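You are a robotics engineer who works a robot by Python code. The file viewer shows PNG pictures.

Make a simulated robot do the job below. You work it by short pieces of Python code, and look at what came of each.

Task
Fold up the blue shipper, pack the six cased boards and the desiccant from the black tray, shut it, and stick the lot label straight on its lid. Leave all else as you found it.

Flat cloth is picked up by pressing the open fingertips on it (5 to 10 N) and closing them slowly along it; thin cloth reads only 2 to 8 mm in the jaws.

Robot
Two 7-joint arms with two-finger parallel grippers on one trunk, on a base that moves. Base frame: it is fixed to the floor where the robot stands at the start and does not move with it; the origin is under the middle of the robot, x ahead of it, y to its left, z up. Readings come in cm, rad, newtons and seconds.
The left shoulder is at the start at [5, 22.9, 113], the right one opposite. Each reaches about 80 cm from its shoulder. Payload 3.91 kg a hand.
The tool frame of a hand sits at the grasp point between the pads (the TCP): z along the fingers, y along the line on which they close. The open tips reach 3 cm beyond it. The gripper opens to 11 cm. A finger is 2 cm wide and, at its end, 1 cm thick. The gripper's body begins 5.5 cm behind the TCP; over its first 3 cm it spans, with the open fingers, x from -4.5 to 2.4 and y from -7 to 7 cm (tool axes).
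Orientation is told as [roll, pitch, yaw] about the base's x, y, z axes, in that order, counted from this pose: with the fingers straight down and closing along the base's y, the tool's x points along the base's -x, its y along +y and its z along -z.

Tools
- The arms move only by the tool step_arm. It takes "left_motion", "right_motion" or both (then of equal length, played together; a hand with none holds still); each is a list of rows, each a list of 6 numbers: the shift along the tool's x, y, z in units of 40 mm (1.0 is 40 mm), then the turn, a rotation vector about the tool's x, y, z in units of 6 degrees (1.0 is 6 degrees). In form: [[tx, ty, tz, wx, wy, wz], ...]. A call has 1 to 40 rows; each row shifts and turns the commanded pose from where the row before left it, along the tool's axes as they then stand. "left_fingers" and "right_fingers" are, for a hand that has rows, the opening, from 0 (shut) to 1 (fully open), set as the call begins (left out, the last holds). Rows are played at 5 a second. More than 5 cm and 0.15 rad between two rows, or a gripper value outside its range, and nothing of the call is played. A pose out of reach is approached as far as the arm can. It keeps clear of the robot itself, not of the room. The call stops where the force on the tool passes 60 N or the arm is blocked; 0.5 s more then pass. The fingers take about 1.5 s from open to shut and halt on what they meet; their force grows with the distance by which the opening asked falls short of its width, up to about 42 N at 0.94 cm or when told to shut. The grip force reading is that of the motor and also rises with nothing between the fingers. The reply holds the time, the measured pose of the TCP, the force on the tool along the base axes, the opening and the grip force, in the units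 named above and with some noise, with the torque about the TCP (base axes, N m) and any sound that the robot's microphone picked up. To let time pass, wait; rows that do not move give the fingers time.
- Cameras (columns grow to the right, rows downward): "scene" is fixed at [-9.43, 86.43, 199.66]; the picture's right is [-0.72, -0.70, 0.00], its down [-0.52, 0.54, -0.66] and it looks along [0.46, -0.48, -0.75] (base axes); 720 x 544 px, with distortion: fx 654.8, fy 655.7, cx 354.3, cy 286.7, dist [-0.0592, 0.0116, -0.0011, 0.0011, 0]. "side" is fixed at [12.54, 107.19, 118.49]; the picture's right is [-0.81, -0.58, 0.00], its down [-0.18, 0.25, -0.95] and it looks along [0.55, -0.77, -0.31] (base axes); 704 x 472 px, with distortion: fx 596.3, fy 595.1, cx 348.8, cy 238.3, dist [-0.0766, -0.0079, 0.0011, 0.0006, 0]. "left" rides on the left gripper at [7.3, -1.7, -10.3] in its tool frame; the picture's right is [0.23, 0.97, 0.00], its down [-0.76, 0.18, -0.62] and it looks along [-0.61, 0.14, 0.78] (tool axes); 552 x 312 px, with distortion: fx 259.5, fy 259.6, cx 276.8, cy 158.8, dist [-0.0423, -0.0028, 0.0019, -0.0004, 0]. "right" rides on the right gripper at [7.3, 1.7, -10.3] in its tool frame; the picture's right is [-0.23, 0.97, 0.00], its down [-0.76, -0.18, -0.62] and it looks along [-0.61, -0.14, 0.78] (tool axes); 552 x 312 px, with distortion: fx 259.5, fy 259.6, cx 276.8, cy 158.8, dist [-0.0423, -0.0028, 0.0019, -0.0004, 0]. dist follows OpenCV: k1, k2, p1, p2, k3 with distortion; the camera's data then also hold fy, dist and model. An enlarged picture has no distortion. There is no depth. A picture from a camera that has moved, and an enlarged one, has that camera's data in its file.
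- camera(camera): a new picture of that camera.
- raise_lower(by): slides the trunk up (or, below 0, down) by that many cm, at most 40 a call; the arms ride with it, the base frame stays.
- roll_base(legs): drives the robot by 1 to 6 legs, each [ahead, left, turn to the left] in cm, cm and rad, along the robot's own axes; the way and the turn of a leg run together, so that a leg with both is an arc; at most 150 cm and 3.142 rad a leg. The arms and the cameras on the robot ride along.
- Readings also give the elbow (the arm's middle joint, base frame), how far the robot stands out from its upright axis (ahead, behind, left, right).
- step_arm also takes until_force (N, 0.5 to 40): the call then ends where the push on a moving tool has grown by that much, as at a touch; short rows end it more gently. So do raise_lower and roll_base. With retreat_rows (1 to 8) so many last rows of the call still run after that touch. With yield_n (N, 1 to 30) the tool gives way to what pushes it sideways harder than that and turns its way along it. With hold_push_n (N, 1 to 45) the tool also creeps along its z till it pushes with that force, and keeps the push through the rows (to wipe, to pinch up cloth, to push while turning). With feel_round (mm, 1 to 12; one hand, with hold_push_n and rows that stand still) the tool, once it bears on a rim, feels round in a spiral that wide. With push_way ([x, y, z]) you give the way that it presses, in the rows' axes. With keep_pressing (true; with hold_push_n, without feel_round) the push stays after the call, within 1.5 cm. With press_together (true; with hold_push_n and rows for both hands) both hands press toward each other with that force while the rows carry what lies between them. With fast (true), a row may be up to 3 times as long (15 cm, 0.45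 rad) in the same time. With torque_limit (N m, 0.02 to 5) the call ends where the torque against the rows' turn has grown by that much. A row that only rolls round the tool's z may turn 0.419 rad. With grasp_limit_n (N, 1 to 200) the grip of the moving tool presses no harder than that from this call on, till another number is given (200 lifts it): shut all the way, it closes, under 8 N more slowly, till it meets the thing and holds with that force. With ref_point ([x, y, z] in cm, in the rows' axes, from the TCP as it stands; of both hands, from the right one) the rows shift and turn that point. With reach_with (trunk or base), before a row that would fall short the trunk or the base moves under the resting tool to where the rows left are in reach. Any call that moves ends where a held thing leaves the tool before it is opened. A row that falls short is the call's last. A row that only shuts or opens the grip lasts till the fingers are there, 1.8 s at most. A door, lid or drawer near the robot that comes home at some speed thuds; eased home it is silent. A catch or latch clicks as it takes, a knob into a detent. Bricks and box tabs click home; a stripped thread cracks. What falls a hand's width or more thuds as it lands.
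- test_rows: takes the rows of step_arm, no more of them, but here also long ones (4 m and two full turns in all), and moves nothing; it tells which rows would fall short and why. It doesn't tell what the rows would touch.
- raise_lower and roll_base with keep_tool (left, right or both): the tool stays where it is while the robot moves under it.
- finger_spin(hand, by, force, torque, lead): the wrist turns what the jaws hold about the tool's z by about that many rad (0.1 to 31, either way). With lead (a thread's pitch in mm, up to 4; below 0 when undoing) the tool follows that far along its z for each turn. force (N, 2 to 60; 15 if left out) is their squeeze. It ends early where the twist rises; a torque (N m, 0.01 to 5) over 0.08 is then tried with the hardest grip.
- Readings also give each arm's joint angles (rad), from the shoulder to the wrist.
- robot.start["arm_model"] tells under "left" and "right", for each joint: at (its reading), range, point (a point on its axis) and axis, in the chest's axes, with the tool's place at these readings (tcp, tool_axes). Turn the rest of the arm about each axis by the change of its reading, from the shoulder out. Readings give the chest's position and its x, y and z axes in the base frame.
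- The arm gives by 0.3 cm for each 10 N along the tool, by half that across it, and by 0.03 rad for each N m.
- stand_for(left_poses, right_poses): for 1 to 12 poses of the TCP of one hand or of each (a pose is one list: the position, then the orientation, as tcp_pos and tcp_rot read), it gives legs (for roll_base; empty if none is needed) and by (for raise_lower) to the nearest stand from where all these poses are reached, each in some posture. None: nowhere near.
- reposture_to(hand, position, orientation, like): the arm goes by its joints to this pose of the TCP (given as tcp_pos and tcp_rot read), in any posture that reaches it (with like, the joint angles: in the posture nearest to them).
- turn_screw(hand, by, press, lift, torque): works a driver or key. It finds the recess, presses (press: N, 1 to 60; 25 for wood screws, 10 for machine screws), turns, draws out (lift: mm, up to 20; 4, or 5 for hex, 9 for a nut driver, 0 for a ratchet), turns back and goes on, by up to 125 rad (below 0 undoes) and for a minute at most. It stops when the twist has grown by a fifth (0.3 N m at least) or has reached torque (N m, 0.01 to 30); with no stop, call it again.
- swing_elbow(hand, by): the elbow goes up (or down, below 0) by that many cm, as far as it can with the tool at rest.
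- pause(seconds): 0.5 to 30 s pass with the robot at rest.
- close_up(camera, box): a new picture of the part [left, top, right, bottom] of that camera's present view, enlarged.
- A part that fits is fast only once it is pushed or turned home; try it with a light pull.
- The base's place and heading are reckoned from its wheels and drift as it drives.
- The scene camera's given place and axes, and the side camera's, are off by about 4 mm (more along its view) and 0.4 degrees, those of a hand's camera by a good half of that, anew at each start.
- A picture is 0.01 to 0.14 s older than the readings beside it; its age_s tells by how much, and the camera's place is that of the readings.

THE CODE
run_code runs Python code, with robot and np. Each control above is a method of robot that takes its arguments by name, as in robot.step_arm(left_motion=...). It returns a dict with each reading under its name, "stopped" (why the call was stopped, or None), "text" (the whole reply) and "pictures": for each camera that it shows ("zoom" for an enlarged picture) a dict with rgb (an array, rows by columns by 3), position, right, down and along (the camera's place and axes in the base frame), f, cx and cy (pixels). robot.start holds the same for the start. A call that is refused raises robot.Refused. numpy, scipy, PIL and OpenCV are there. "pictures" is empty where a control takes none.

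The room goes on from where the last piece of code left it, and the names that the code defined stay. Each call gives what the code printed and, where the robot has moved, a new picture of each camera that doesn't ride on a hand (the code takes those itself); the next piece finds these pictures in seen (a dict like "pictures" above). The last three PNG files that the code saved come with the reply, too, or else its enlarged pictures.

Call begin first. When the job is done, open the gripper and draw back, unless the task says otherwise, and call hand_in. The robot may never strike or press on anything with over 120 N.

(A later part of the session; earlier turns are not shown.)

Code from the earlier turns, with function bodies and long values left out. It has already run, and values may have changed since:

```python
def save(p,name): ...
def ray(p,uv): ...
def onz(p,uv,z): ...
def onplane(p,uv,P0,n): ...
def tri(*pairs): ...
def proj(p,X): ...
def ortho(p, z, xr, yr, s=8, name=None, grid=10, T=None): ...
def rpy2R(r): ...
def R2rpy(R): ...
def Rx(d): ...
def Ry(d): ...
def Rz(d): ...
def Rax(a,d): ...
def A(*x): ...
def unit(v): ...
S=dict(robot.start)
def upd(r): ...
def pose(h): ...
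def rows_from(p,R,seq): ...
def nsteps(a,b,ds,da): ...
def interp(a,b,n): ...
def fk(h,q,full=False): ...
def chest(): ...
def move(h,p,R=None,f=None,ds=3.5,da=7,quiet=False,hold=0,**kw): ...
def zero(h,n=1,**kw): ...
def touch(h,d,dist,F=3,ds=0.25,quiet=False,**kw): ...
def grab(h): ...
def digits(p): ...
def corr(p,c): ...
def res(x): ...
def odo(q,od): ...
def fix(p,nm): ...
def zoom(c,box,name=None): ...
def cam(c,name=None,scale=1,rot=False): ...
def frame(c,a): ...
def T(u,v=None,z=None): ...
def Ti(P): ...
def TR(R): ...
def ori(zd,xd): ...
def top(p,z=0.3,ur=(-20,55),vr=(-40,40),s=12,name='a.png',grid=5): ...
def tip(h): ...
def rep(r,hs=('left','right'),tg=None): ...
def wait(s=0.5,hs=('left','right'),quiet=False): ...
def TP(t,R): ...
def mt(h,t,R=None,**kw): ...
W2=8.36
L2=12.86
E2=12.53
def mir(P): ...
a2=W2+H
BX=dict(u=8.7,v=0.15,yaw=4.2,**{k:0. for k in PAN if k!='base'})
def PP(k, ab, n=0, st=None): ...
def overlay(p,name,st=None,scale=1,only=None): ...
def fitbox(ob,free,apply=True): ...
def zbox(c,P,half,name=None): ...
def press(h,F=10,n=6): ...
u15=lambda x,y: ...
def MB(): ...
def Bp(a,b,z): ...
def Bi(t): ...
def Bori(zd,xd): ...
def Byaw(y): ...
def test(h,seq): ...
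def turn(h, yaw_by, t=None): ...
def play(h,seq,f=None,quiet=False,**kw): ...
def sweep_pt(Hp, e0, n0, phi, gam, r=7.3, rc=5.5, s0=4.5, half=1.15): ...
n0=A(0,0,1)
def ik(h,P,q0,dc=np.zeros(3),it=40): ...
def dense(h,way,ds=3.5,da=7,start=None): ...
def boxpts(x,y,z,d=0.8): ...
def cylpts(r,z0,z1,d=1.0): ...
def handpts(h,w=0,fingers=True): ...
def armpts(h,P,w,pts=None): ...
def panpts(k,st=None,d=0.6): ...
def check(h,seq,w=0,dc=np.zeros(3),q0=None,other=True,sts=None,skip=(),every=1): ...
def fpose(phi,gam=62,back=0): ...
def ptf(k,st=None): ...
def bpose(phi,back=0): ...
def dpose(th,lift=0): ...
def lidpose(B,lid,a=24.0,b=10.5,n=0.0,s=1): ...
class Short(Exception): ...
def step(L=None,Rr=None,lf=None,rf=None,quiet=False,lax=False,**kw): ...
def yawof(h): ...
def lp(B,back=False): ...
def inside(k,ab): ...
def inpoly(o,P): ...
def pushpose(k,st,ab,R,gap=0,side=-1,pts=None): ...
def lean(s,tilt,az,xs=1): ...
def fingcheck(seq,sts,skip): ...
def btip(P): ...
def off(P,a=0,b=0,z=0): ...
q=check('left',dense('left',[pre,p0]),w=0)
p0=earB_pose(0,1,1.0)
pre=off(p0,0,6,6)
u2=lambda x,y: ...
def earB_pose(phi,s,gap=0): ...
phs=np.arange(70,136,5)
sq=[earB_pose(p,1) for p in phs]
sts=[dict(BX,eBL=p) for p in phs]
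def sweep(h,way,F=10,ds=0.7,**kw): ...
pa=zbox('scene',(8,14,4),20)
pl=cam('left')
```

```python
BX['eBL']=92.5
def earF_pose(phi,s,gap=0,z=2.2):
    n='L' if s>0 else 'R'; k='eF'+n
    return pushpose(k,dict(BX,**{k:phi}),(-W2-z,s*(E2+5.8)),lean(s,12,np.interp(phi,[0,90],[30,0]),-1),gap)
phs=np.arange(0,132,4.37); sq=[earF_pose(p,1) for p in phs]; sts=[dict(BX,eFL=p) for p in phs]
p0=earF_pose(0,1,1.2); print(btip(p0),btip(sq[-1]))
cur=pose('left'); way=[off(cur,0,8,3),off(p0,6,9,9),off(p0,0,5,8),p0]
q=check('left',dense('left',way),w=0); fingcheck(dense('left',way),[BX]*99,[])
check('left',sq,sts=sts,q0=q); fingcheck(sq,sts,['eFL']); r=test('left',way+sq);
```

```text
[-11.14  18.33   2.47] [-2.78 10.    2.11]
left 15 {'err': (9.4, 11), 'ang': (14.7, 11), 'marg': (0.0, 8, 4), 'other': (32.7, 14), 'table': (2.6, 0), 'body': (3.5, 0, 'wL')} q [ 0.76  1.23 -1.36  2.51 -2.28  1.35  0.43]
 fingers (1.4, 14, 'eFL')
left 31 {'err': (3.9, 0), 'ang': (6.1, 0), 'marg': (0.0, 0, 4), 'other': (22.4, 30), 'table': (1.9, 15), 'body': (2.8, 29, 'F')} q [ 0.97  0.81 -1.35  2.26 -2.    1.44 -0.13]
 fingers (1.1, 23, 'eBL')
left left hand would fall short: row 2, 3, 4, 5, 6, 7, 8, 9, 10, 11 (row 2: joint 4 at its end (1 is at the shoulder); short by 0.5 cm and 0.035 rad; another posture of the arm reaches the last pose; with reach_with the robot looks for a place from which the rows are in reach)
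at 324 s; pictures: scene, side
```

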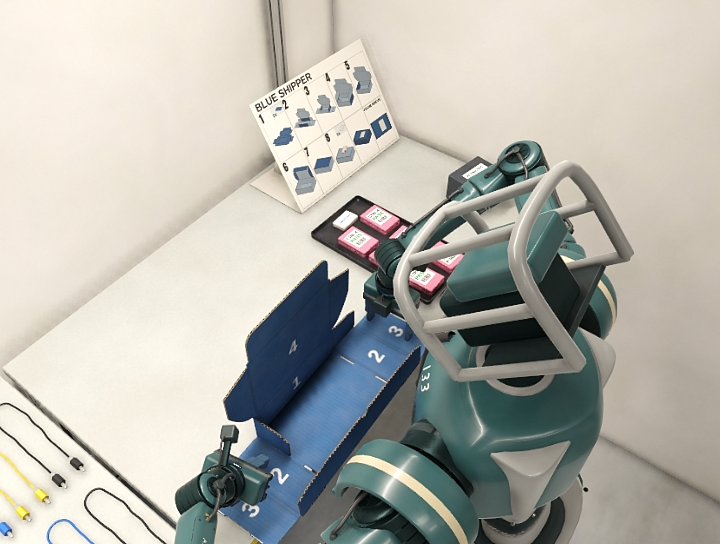

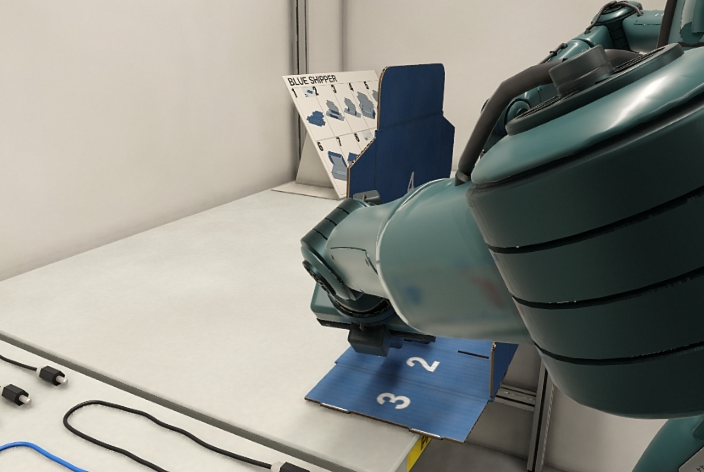

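```python
play('left',dense('left',[off(pose('left'),0,9,4)],ds=2),quiet=True)
play('left',dense('left',[TP(Bp(3,30,14),lean(1,20,0,-1))],ds=2.5))
mt('right',tip('right')+A(0,0,3),quiet=True); mt('right',Bp(1,-29,14))
r=upd(robot.roll_base(legs=[[-7,0,0]])); r=upd(robot.raise_lower(by=5)); rep(r); print(S['robot x, y, heading'],S['chest position'],S['trunk travel left (down, up)'])
way=[TP(Bp(0,-20,13),Byaw(90)),TP(Bp(0.3,-6,12),Byaw(90)),TP(Bp(0.3,-6,1.5),Byaw(90))]
check('right',dense('right',way),w=7)
play('right',dense('right',way,ds=2.5),f=0.65); press('right',22,8)
cur=pose('left'); way=[off(p0,2,7,9),off(p0,0,5,6),p0]
q=check('left',dense('left',way),w=0); fingcheck(dense('left',way),[BX]*99,[])
check('left',sq,sts=sts,q0=q); r=test('left',way+sq);
```

```text
L tip [ 7.01 31.45 13.81] z [ 0.02 -0.34 -0.94] F [ 0.4 -0.9 -0.1] w 0.01 30.5  err [ 0.28 -0.22 -0.19] 0.6deg
   right_still pressing with 25
R tip [  7.49 -27.33  14.08] z [-0. -0. -1.] F [ 0.8 -0.6 -0.5] w 8.81 0.1  err [0.1  0.05 0.08] 0.0deg
L tip [ 0.32 31.29 18.74] z [ 0.01 -0.34 -0.94] F [ 1.1  0.1 -0.1] w 0.01 30.6 
R tip [  0.6  -27.45  18.96] z [ 0. -0. -1.] F [ 0.2 -0.4 -0.6] w 8.81 0.0 
[0.36, 35.8, 0.097] [0.16, 35.8, 125.65] [-47.8, 2.5]
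right 12 {'err': (0.0, 11), 'ang': (0.0, 11), 'marg': (0.42, 0, 4), 'other': (26.0, 8), 'table': (1.5, 11), 'body': (0.5, 7, 'tuck')} q [ 1.56  0.31 -2.08  1.66  1.51 -1.06 -0.27]
R tip [ 5.66 -4.31  1.73] z [ 0.  0. -1.] F [ 0.4 -0.5  0.1] w 7.2 0.0  err [-0.    0.12  0.23] 0.2deg
R tip [ 5.76 -4.32  0.14] z [ 0. -0. -1.] F [-3.  -4.8 22.8] w 7.21 0.8 
   right_still pressing with 22
left 10 {'err': (0.0, 9), 'ang': (0.0, 9), 'marg': (0.05, 6, 4), 'other': (14.8, 9), 'table': (6.1, 9), 'body': (3.9, 9, 'eFL')} q [ 0.79  1.11 -1.39  2.36 -2.24  1.25  0.29]
 fingers (1.4, 9, 'eFL')
left 31 {'err': (0.0, 30), 'ang': (0.0, 30), 'marg': (0.19, 0, 4), 'other': (4.0, 30), 'table': (1.9, 15), 'body': (2.8, 29, 'F')} q [ 0.99  0.73 -1.41  1.95 -1.99  1.31 -0.32]
left every row is in reach
at 341 s; pictures: scene, side
```

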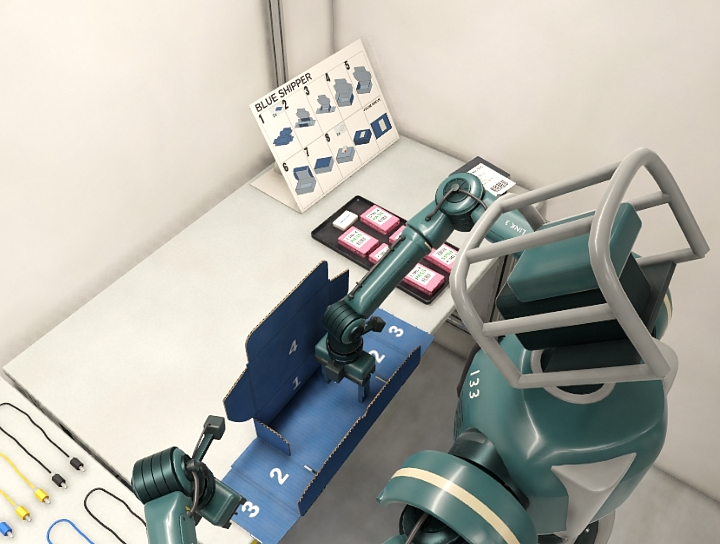

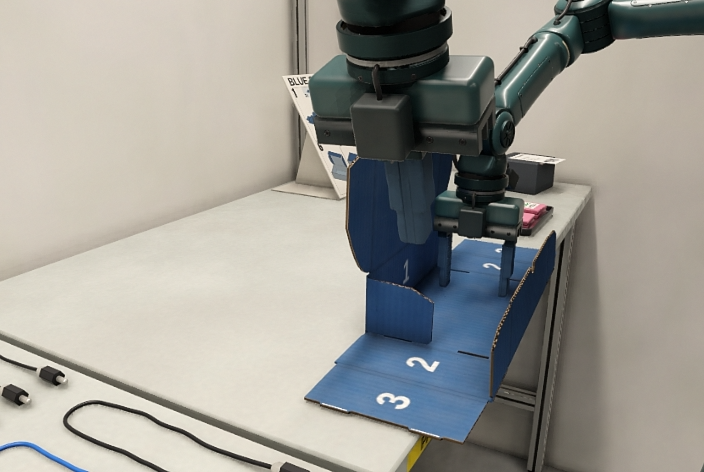

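```python
play('left',dense('left',way[:2],ds=2.5),f=0); wait(0.5,quiet=True)
pl=cam('left'); overlay(pl,'c.png',scale=2)
play('left',dense('left',way[2:],ds=1.2),until_force=6)
sweep('left',sq); wait(0.6,['left'])
overlay(zbox('scene',(2,14,4),20),'a.png',dict(BX,eFL=131),scale=1.3)
play('left',dense('left',[earF_pose(p,1) for p in range(120,59,-10)],ds=1.2)); wait(0.6,['left'])
BX['eFL']=88
pa=zbox('side',(4,14,4),18); overlay(pa,'b.png',scale=1.5)
```

```text
L tip [-7.1  24.4   8.56] z [ 0.12 -0.18 -0.98] F [-0.5 -0.   0.5] w 0.01 31.2  err [-0.01  0.06  0.08] 0.3deg
   right_still pressing with 22
L tip [-6.9  19.34  2.48] z [ 0.11 -0.17 -0.98] F [ 0.8 -0.4 -0.1] w 0.01 30.8  err [-0.02 -0.03  0.01] 0.2deg
   right_still pressing with 22
L tip [-2.06 19.56  2.25] z [ 0.07 -0.19 -0.98] F [-0.7  0.5  1.6] w 0.01 32.0  err [-4.08  8.08  0.14] 17.7deg
  STOPPED: stopped in row 12 (left hand): the force on the tool changed by as much as was asked; the commanded pose now lies on the row's line, as far along as t
   right_still pressing with 22
Traceback (most recent call last):
  File "code44", line 5, in <module>
    sweep('left',sq); wait(0.6,['left'])
    ~~~~~^^^^^^^^^^^
  File "code41", line 12, in sweep
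    if r.get('stopped'): raise Short('stopped')
                         ^^^^^^^^^^^^^^^^^^^^^^
Short: stopped
at 350 s; pictures: scene, side, c.png
```

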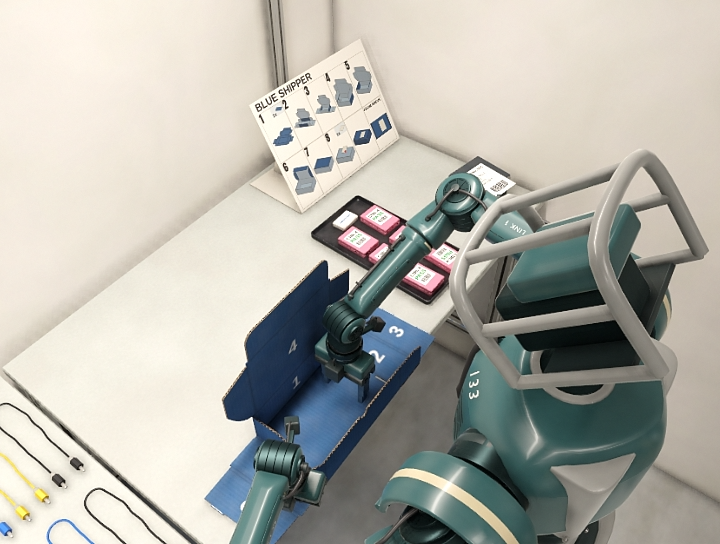

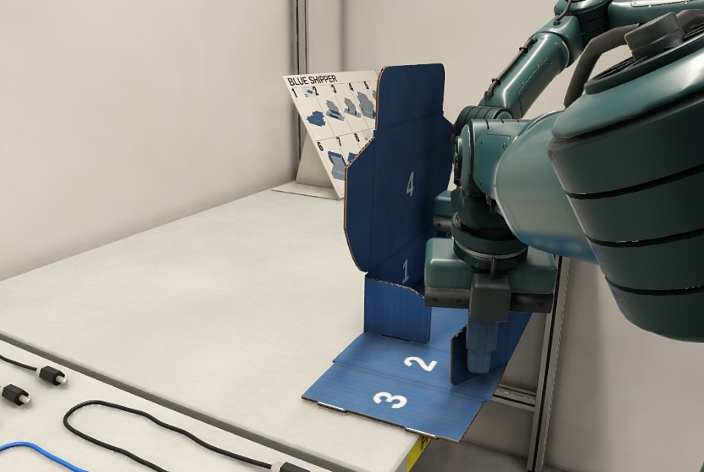

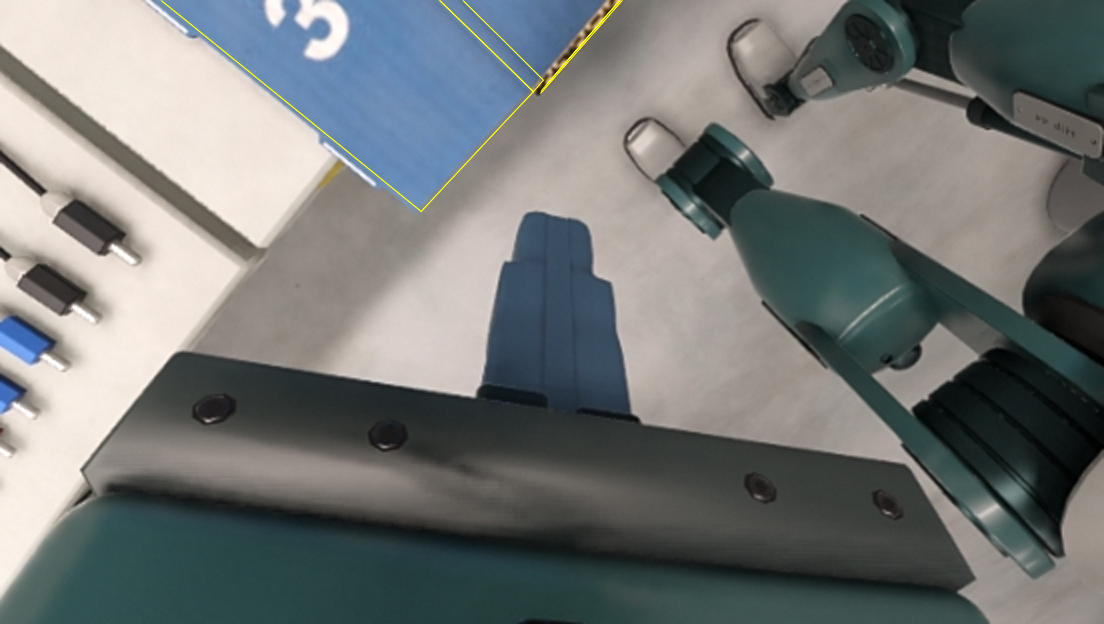

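```python
wait(0.8)
BX['eFL']=40
pa=zbox('side',(0,16,4),12); overlay(pa,'a.png',scale=1.5); save(pa,'b.png')
pl=cam('left'); overlay(pl,'c.png',scale=2)
```

```text
L tip [-2.04 19.56  2.23] meanF [-1.09  0.95  0.82] M [-0.01  0.01  0.02] w 0.01
  R tip [ 5.69 -4.41  0.14] meanF [-0.96 -4.13 21.38] M [-0.13  0.27 -0.2 ] w 7.21
at 351 s; pictures: scene, side, a.png, b.png, c.png
```

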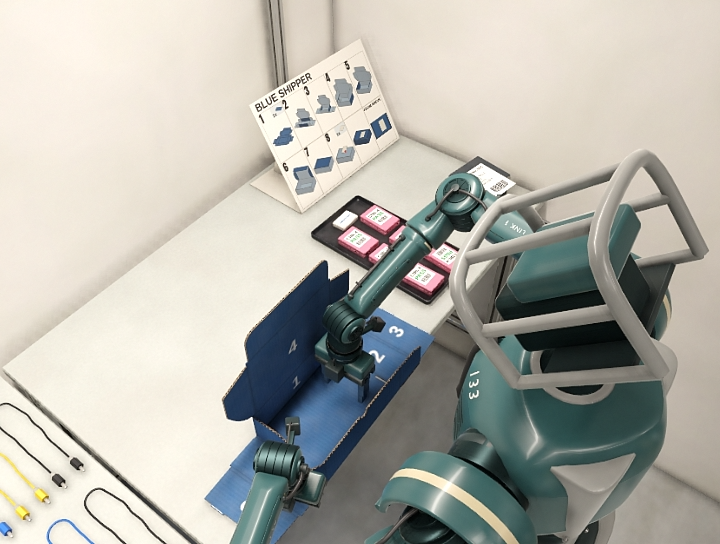

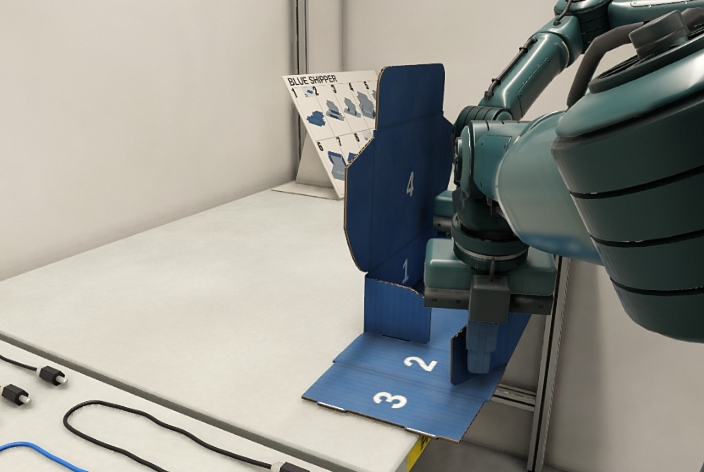

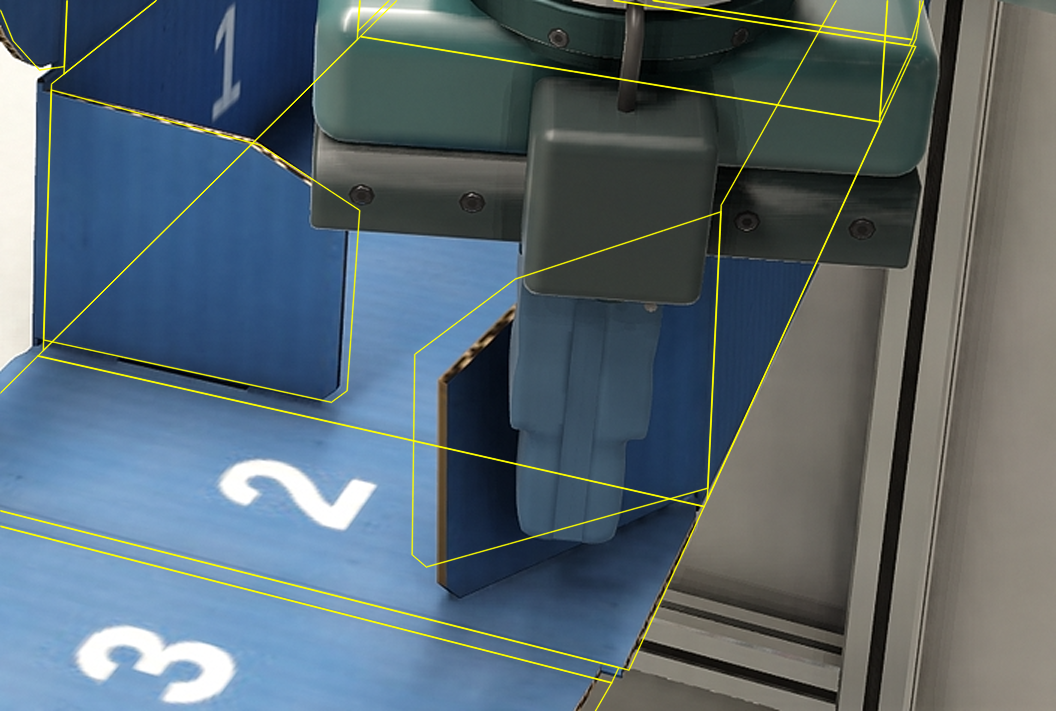

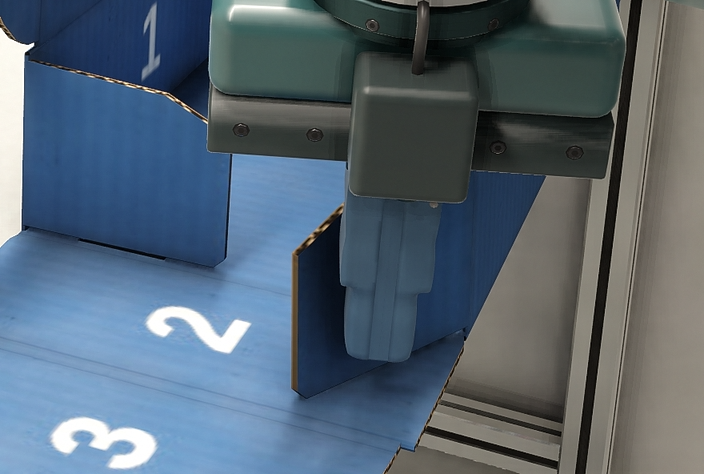

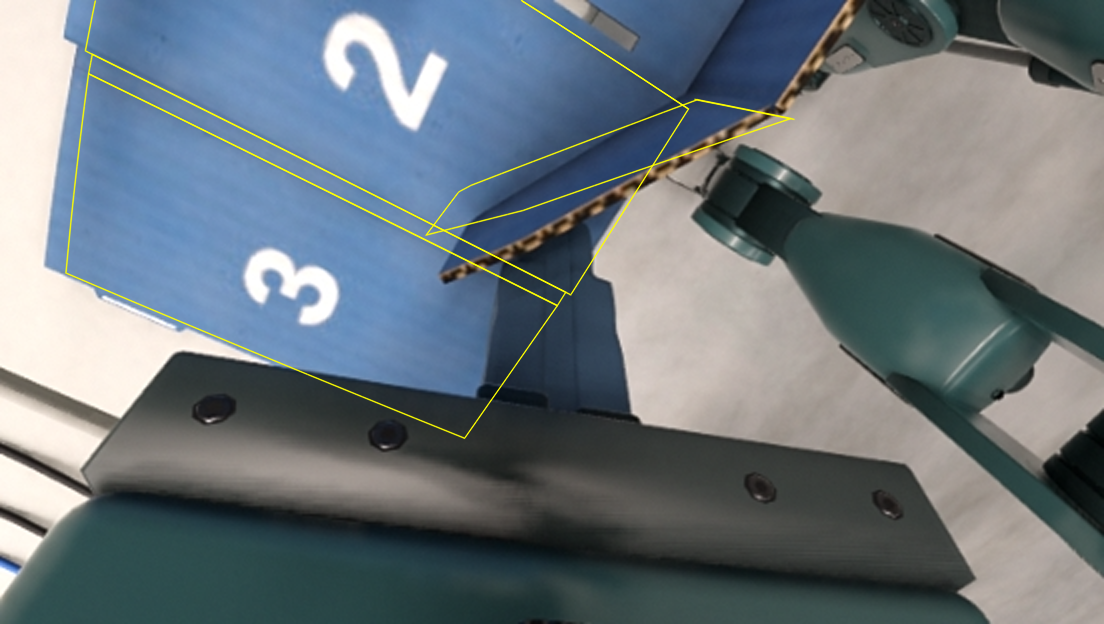

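```python
fitbox([(pl,'base',(-6.15,12.3,.15),u2(634,45)),(pl,'3L',(7.8,27.94,.15),u2(46,266)),(pl,'2L',(8.36,20.17,.15),u2(65,38)),(pa,'eBL',(9.06,20.47),u15(337,390)),(pa,'eBL',(15.5,E2),u15(45,90)),
 (pa,'eFL',(-13.85,20.47),u15(443,379)),(pl,'eFL',(-13.85,20.47),u2(442,277)),(pl,'F',(-a2,E2),u2(787,102))],['u','v','yaw','eFL','F','eBL'])
BX['F']=91.5
def earF_pose(phi,s,gap=0,z=None):
    n='L' if s>0 else 'R'; k='eF'+n
    z=np.interp(phi,[0,30,70,131],[1.2,2.2,4,4.4]) if z is None else z
    return pushpose(k,dict(BX,**{k:phi}),(-W2-z,s*(E2+5.8)),lean(s,12,np.interp(phi,[0,90],[30,0]),-1),gap)
sweep('left',[earF_pose(p,1) for p in np.linspace(38,131,22)]); wait(0.6,['left'])
overlay(zbox('scene',(2,14,4),20),'a.png',dict(BX,eFL=131),scale=1.3)
play('left',dense('left',[earF_pose(p,1) for p in range(120,59,-10)],ds=1.2)); wait(0.6,['left'])
BX['eFL']=88
pa=zbox('side',(4,14,4),18); overlay(pa,'b.png',scale=1.5)
pl=cam('left'); overlay(pl,'c.png',scale=2)
```

```text
{'u': 5.32, 'v': 1.45, 'yaw': 2.05, 'eFL': 29.08, 'F': 92.48, 'eBL': 91.67} res [-0.06 -0.02  0.13 -0.1   0.15 -0.02 -0.09 -0.06 -0.09 -0.13 -0.03 -0.08  0.05  0.03 -0.13  0.11]
L tip [ 2.13 11.37  4.55] z [ 0.01 -0.2  -0.98] F [ 0.5  1.1 -1.1] w 0.01 31.1  err [0.02 0.11 0.15] 0.5deg
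   right_still pressing with 22
  L tip [ 2.13 11.36  4.56] meanF [-0.05  1.23 -0.1 ] M [ 0.03 -0.02 -0.05] w 0.01
L tip [ 0.87 17.91  3.44] z [ 0.04 -0.21 -0.98] F [ 0.6  0.3 -0.1] w 0.01 30.8  err [ 0.1  -0.03 -0.15] 0.4deg
   right_still pressing with 22
  L tip [ 0.87 17.92  3.44] meanF [ 0.24 -0.14  0.11] M [-0.01 -0.02  0.01] w 0.01
at 359 s; pictures: scene, side, a.png, b.png, c.png
```

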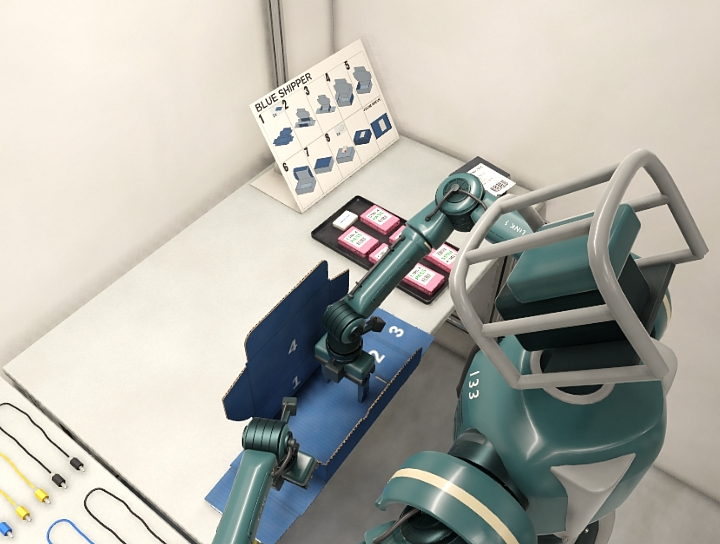

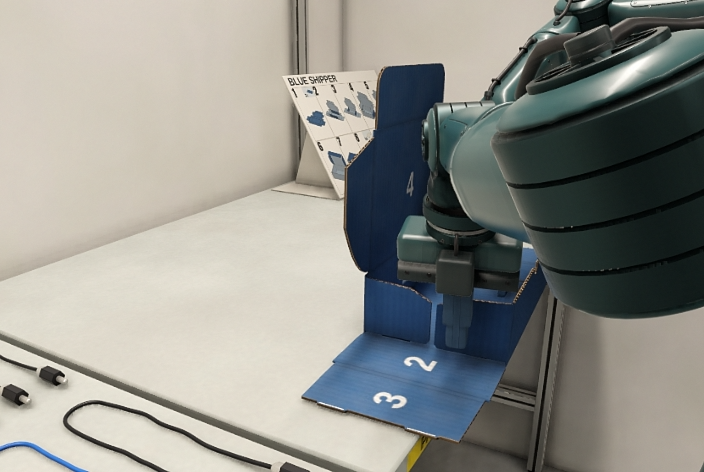

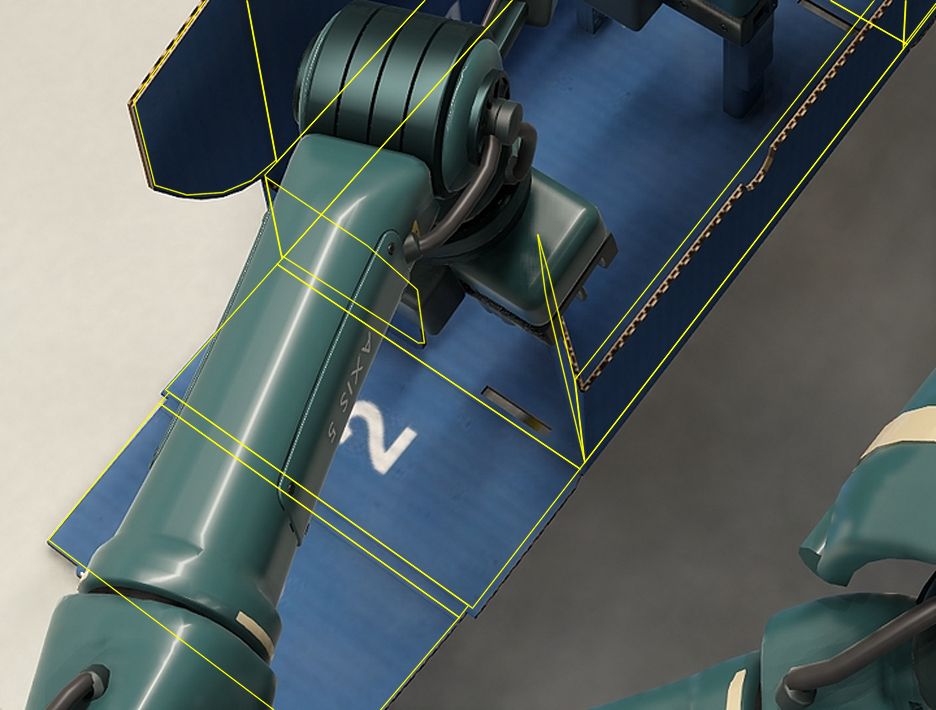

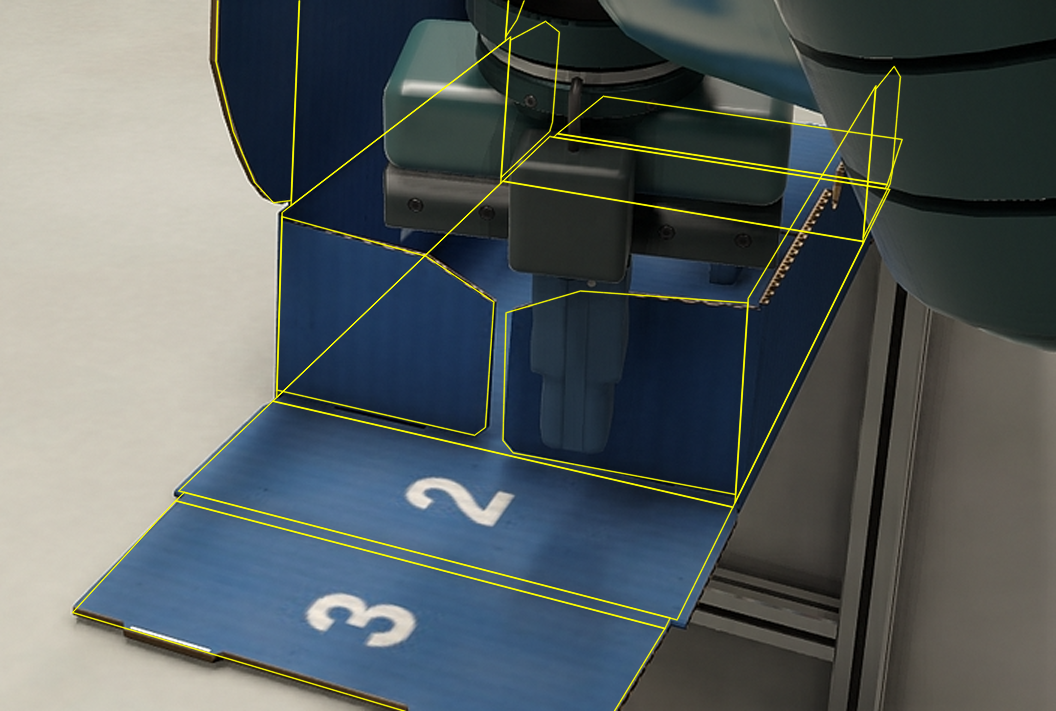

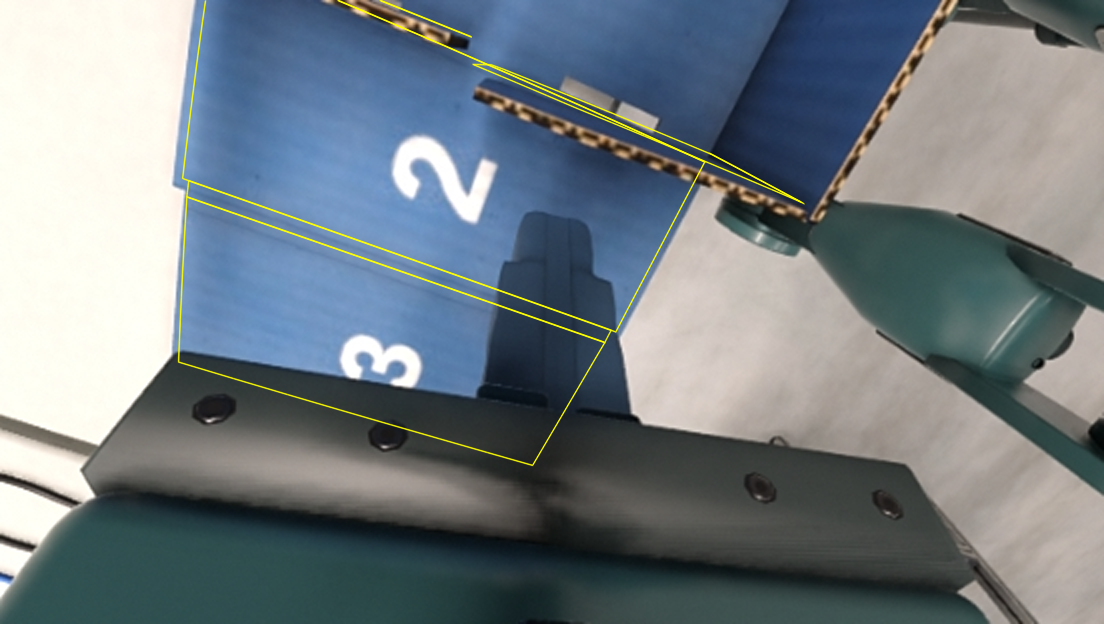

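```python
BX.update(eFL=86,F=90,v=1.6)
def sidepose(phi,s,a=-6.5,back=0):
    Hp=Bp(a,s*L2,0.15); e=MB()@A(0,s,0)
    t,hd,out=sweep_pt(Hp,e,n0,phi,58,r=np.interp(phi,[0,20],[15.08,14.9]),rc=13.0,s0=3.4)
    return TP(t+back*out,ori(-hd,-out))
phs=np.arange(0,101,4); sq=[sidepose(p,1) for p in phs]
sts=[dict(BX,**{'2L':max(p-8,p/2),'sL':min(8,p/2),'3L':min(8,p/2)}) for p in phs]
p0=sidepose(0,1,back=2); print(Ti(p0[0]+3*p0[1][:,2]))
way=[off(pose('left'),0,8,3),off(p0,0,2,9),off(p0,0,2,2),p0]
q=check('left',dense('left',way),w=0); fingcheck(dense('left',way),[BX]*99,[])
check('left',sq,sts=sts,q0=q); r=test('left',way+sq);
```

```text
[-2.21 30.16 -4.4 ]
left 10 {'err': (0.0, 9), 'ang': (0.0, 9), 'marg': (0.4, 1, 4), 'other': (13.5, 0), 'table': (0.6, 9), 'body': (4.5, 9, '3L')} q [ 0.68  1.3  -1.38  1.77 -1.29  0.75 -1.41]
 fingers (2.0, 9, '3L')
left 26 {'err': (0.0, 25), 'ang': (0.0, 25), 'marg': (0.28, 21, 4), 'other': (11.4, 25), 'table': (0.6, 0), 'body': (4.1, 0, '3L')} q [ 1.02  1.09 -1.26  2.23 -1.63  1.07 -0.47]
left every row is in reach
at 359 s; pictures: scene, side
```

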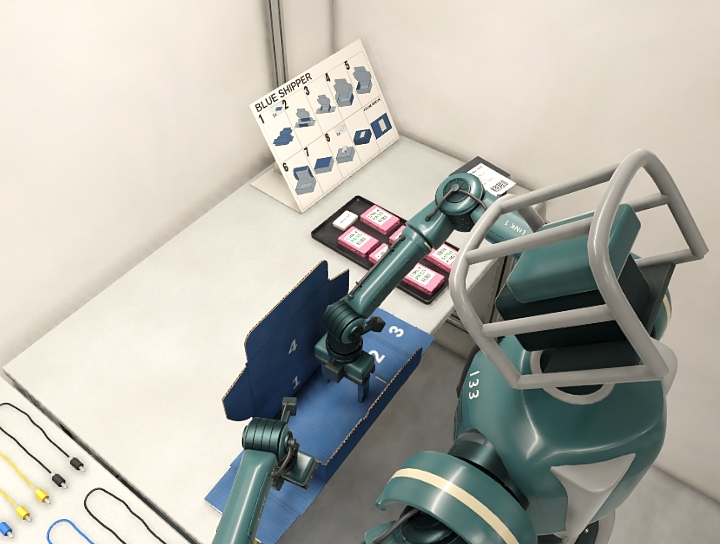

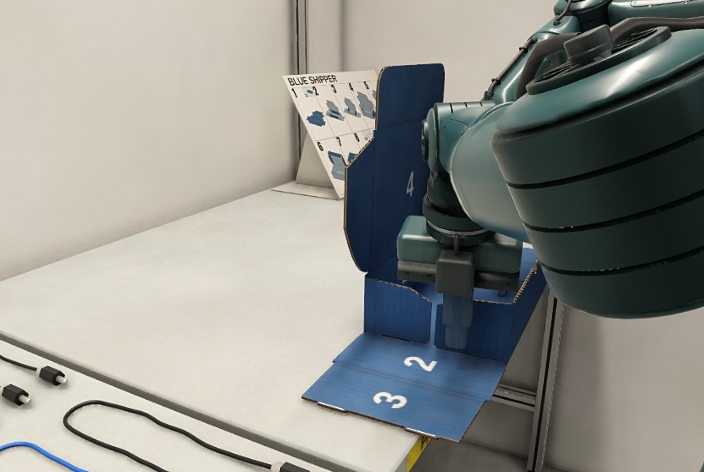

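```python
mt('right',tip('right')+A(0,0,2),quiet=True); mt('right',Bp(0.4,-6,1.2),quiet=True); mt('right',Bp(1.7,-6,1.0),ds=0.4); press('right',22,8)
sq=[sidepose(p,1,-6.8) for p in phs]; p0=sidepose(0,1,-6.8,back=1.3)
way=[off(pose('left'),0,8,3),off(p0,0,2,9),off(p0,0,1.5,2)]
play('left',dense('left',way,ds=2)); sweep('left',[p0],F=6,ds=0.6)
sweep('left',[sidepose(p,1,-6.8) for p in range(0,49,3)]); wait(0.6,['left'])
BX.update({'2L':40,'sL':8,'3L':8,'B':89,'lid':-1})
overlay(zbox('scene',(4,14,6),22),'a.png',scale=1.3)
overlay(zbox('side',(4,14,6),22),'b.png',scale=1.3)
pl=cam('left'); overlay(pl,'c.png',scale=2)
```

```text
R tip [ 7.27 -4.39  0.73] z [ 0.  0. -1.] F [ 0.1 -0.3 -0.3] w 7.2 0.0  err [ 0.05 -0.06 -0.27] 0.2deg
R tip [ 7.43 -4.45  0.18] z [-0. -0. -1.] F [-2.5 -3.7 22.1] w 7.21 0.9 
   right_still pressing with 22
L tip [-2.53 30.77 -2.08] z [ 0.02 -0.53 -0.85] F [-0.2 -0.4 -0.5] w 0.01 31.1  err [ 0.01 -0.29 -0.04] 0.2deg
   right_still pressing with 22
L tip [-2.57 29.74 -3.91] z [ 0.02 -0.53 -0.85] F [ 0.5  0.  -0.5] w 0.01 30.9  err [-0.09  0.18  0.13] 0.1deg
   right_still pressing with 22
L tip [-2.23 24.3   8.98] z [ 0.02 -0.53 -0.85] F [-0.7  0.8  0.7] w 0.01 30.5  err [ 0.08  0.17 -0.03] 0.4deg
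   right_still pressing with 22
  L tip [-2.22 24.32  8.96] meanF [-0.56  1.   -0.07] M [ 0.03 -0.    0.  ] w 0.01
at 379 s; pictures: scene, side, a.png, b.png, c.png
```

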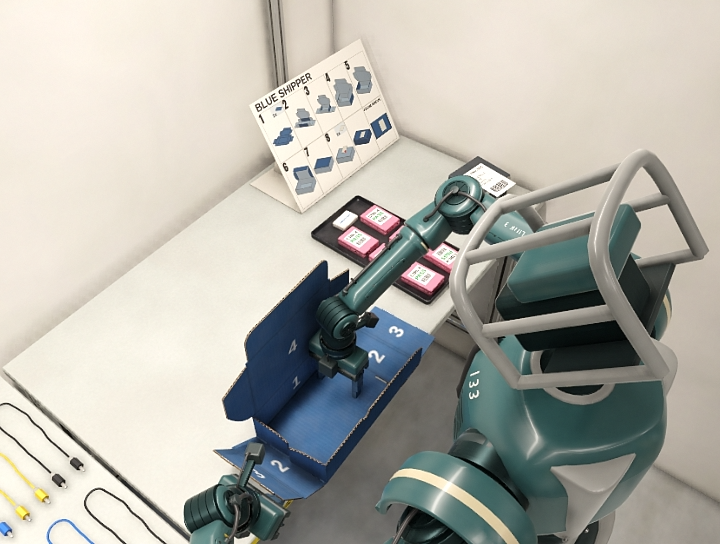

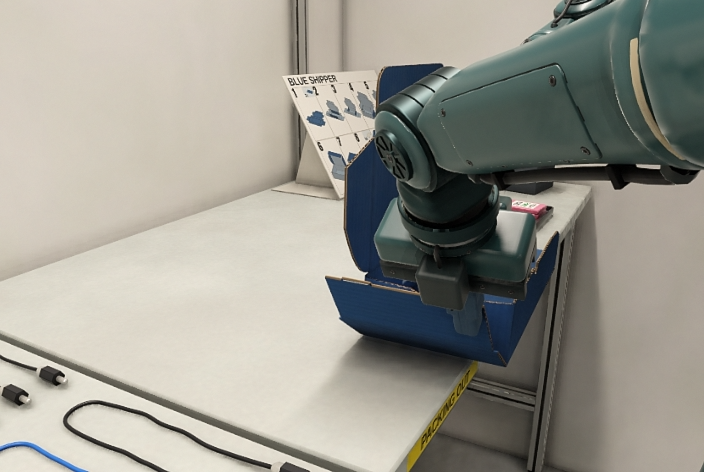

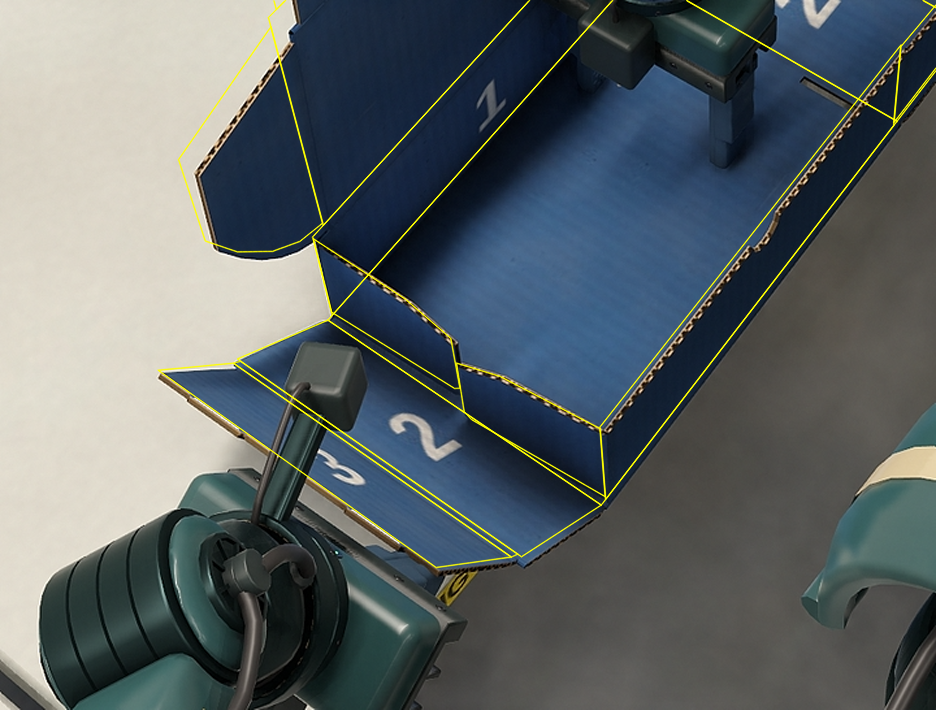

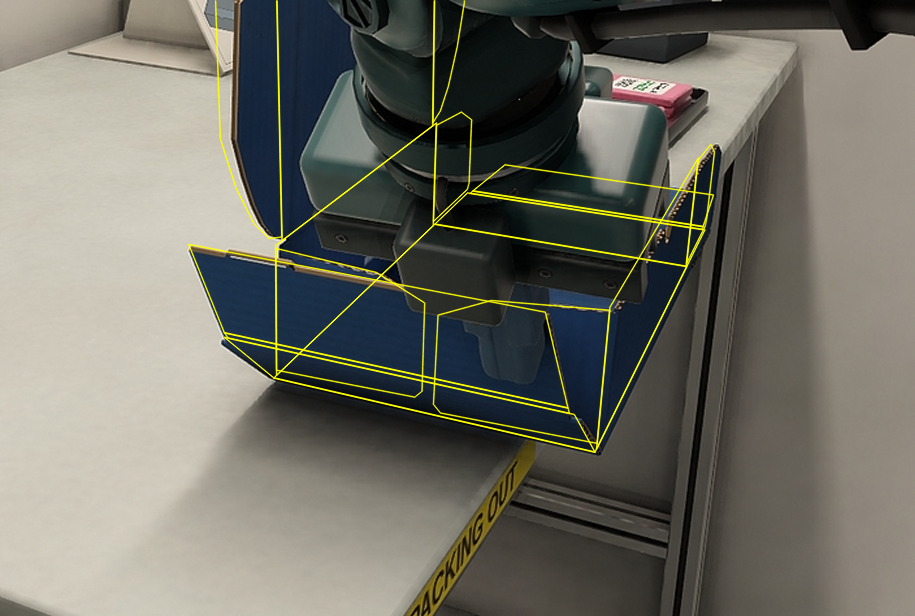

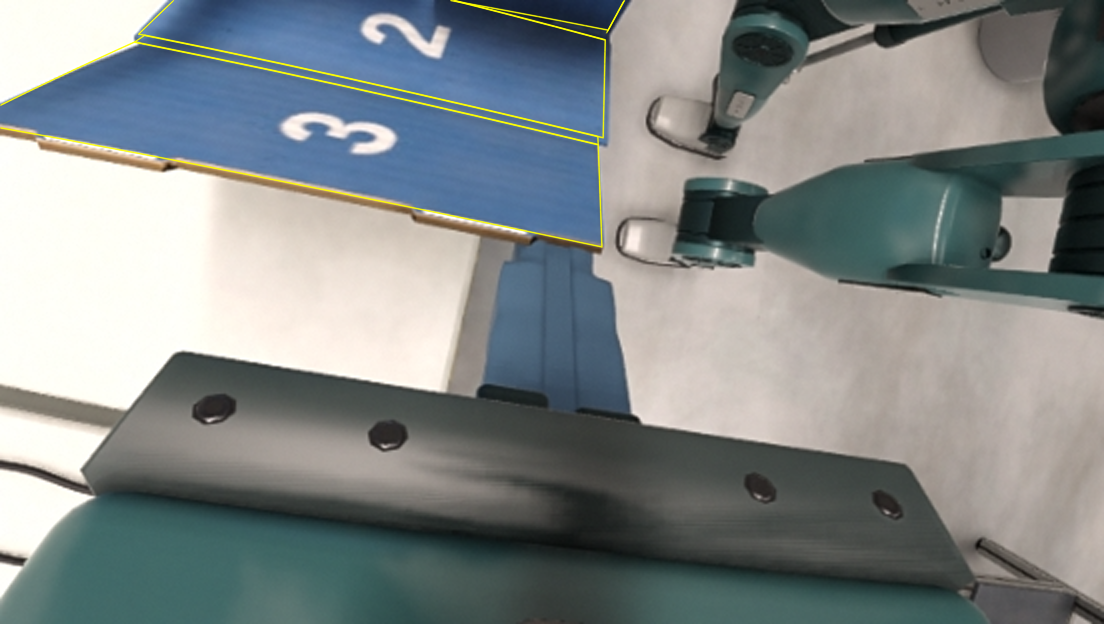

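```python
pa=zbox('scene',(8,8,14),24); save(pa,'a.png'); BX.update(B=90,lid=2); overlay(pa,'a.png',scale=1.5)
pb=zbox('side',(10,10,14),22); overlay(pb,'b.png',scale=1.5)
```

```text
at 379 s; pictures: a.png, b.png
```

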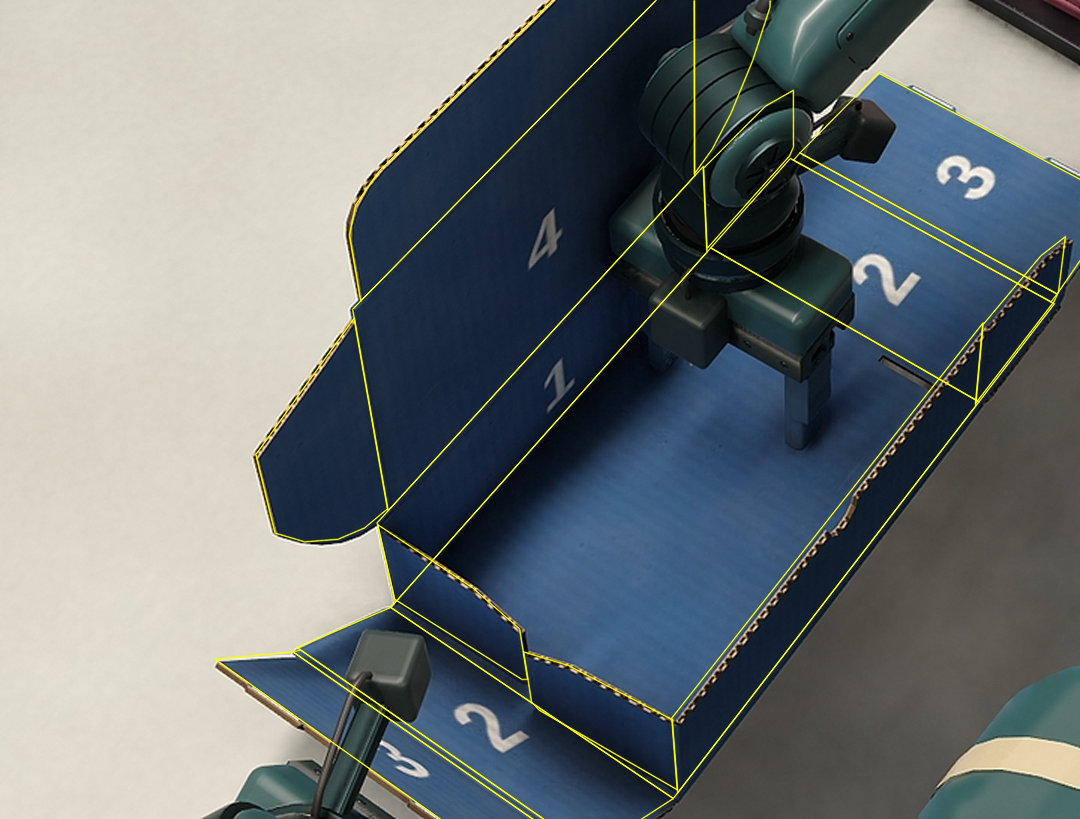

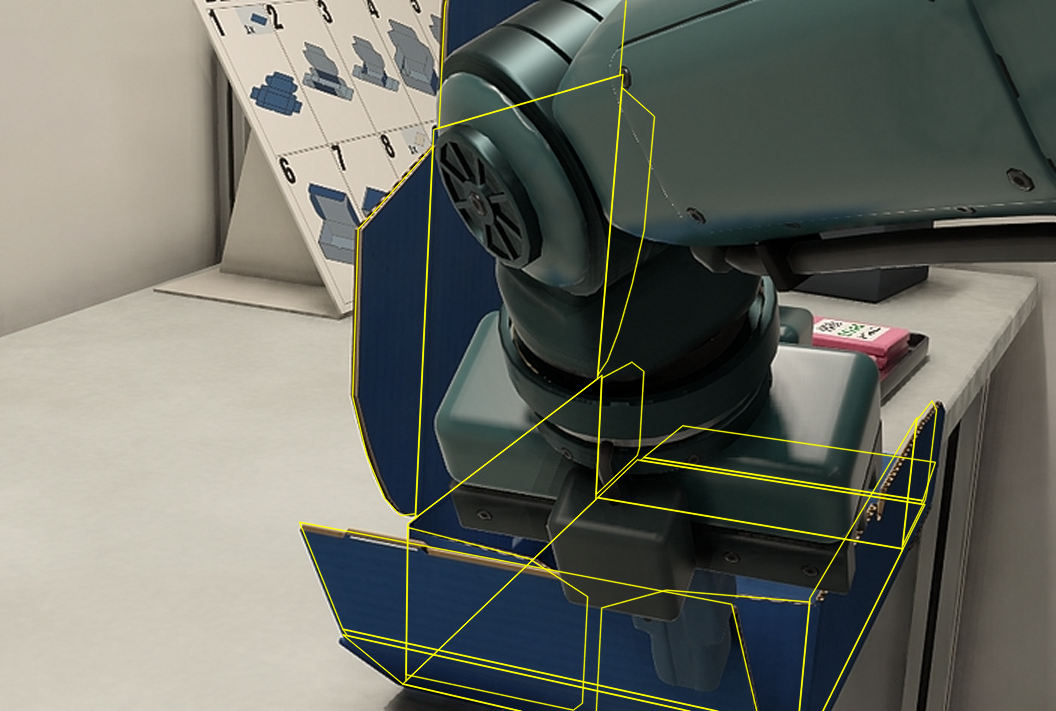

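```python
play('left',dense('left',[sidepose(p,1,-6.8) for p in range(44,11,-4)],ds=1.2)); wait(0.5,['left'])
mt('right',tip('right')+A(0,0,1.8),quiet=True); mt('right',Bp(1.9,-6,0.9),quiet=True); mt('right',Bp(3.0,-6,0.8),ds=0.3); press('right',22,8)
sweep('left',[sidepose(p,1,np.interp(p,[50,90],[-6.8,-5.5])) for p in range(14,81,3)]); wait(0.6,['left'])
BX.update({'2L':72,'sL':8,'3L':8,'B':88,'lid':-1})
pa=zbox('scene',(8,8,14),24); overlay(pa,'a.png',scale=1.5)
pl=cam('left'); overlay(pl,'c.png',scale=2)
```

```text
L tip [-2.47 28.67  0.09] z [ 0.03 -0.53 -0.85] F [-0.3  5.3  2.4] w 0.01 30.3  err [-0.05  0.44 -0.02] 0.5deg
   right_still pressing with 22
  L tip [-2.47 28.67  0.09] meanF [-0.73  5.71  1.22] M [-0.04 -0.02  0.05] w 0.01
R tip [ 8.39 -4.31  0.71] z [ 0.  0. -1.] F [0.7 0.2 0. ] w 7.2 0.0  err [-0.14 -0.02 -0.09] 0.0deg
R tip [ 8.5  -4.26  0.18] z [ 0. -0. -1.] F [-3.  -4.8 23.2] w 7.21 0.0 
   right_still pressing with 22
L tip [-1.03 17.45 12.34] z [ 0.02 -0.53 -0.85] F [-0.1  0.1  0.5] w 0.01 31.0  err [ 0.05 -0.01 -0.01] 0.2deg
   right_still pressing with 22
  L tip [-1.03 17.45 12.31] meanF [ 0.04  0.87 -0.22] M [ 0.02 -0.02 -0.03] w 0.01
at 397 s; pictures: scene, side, a.png, c.png
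```

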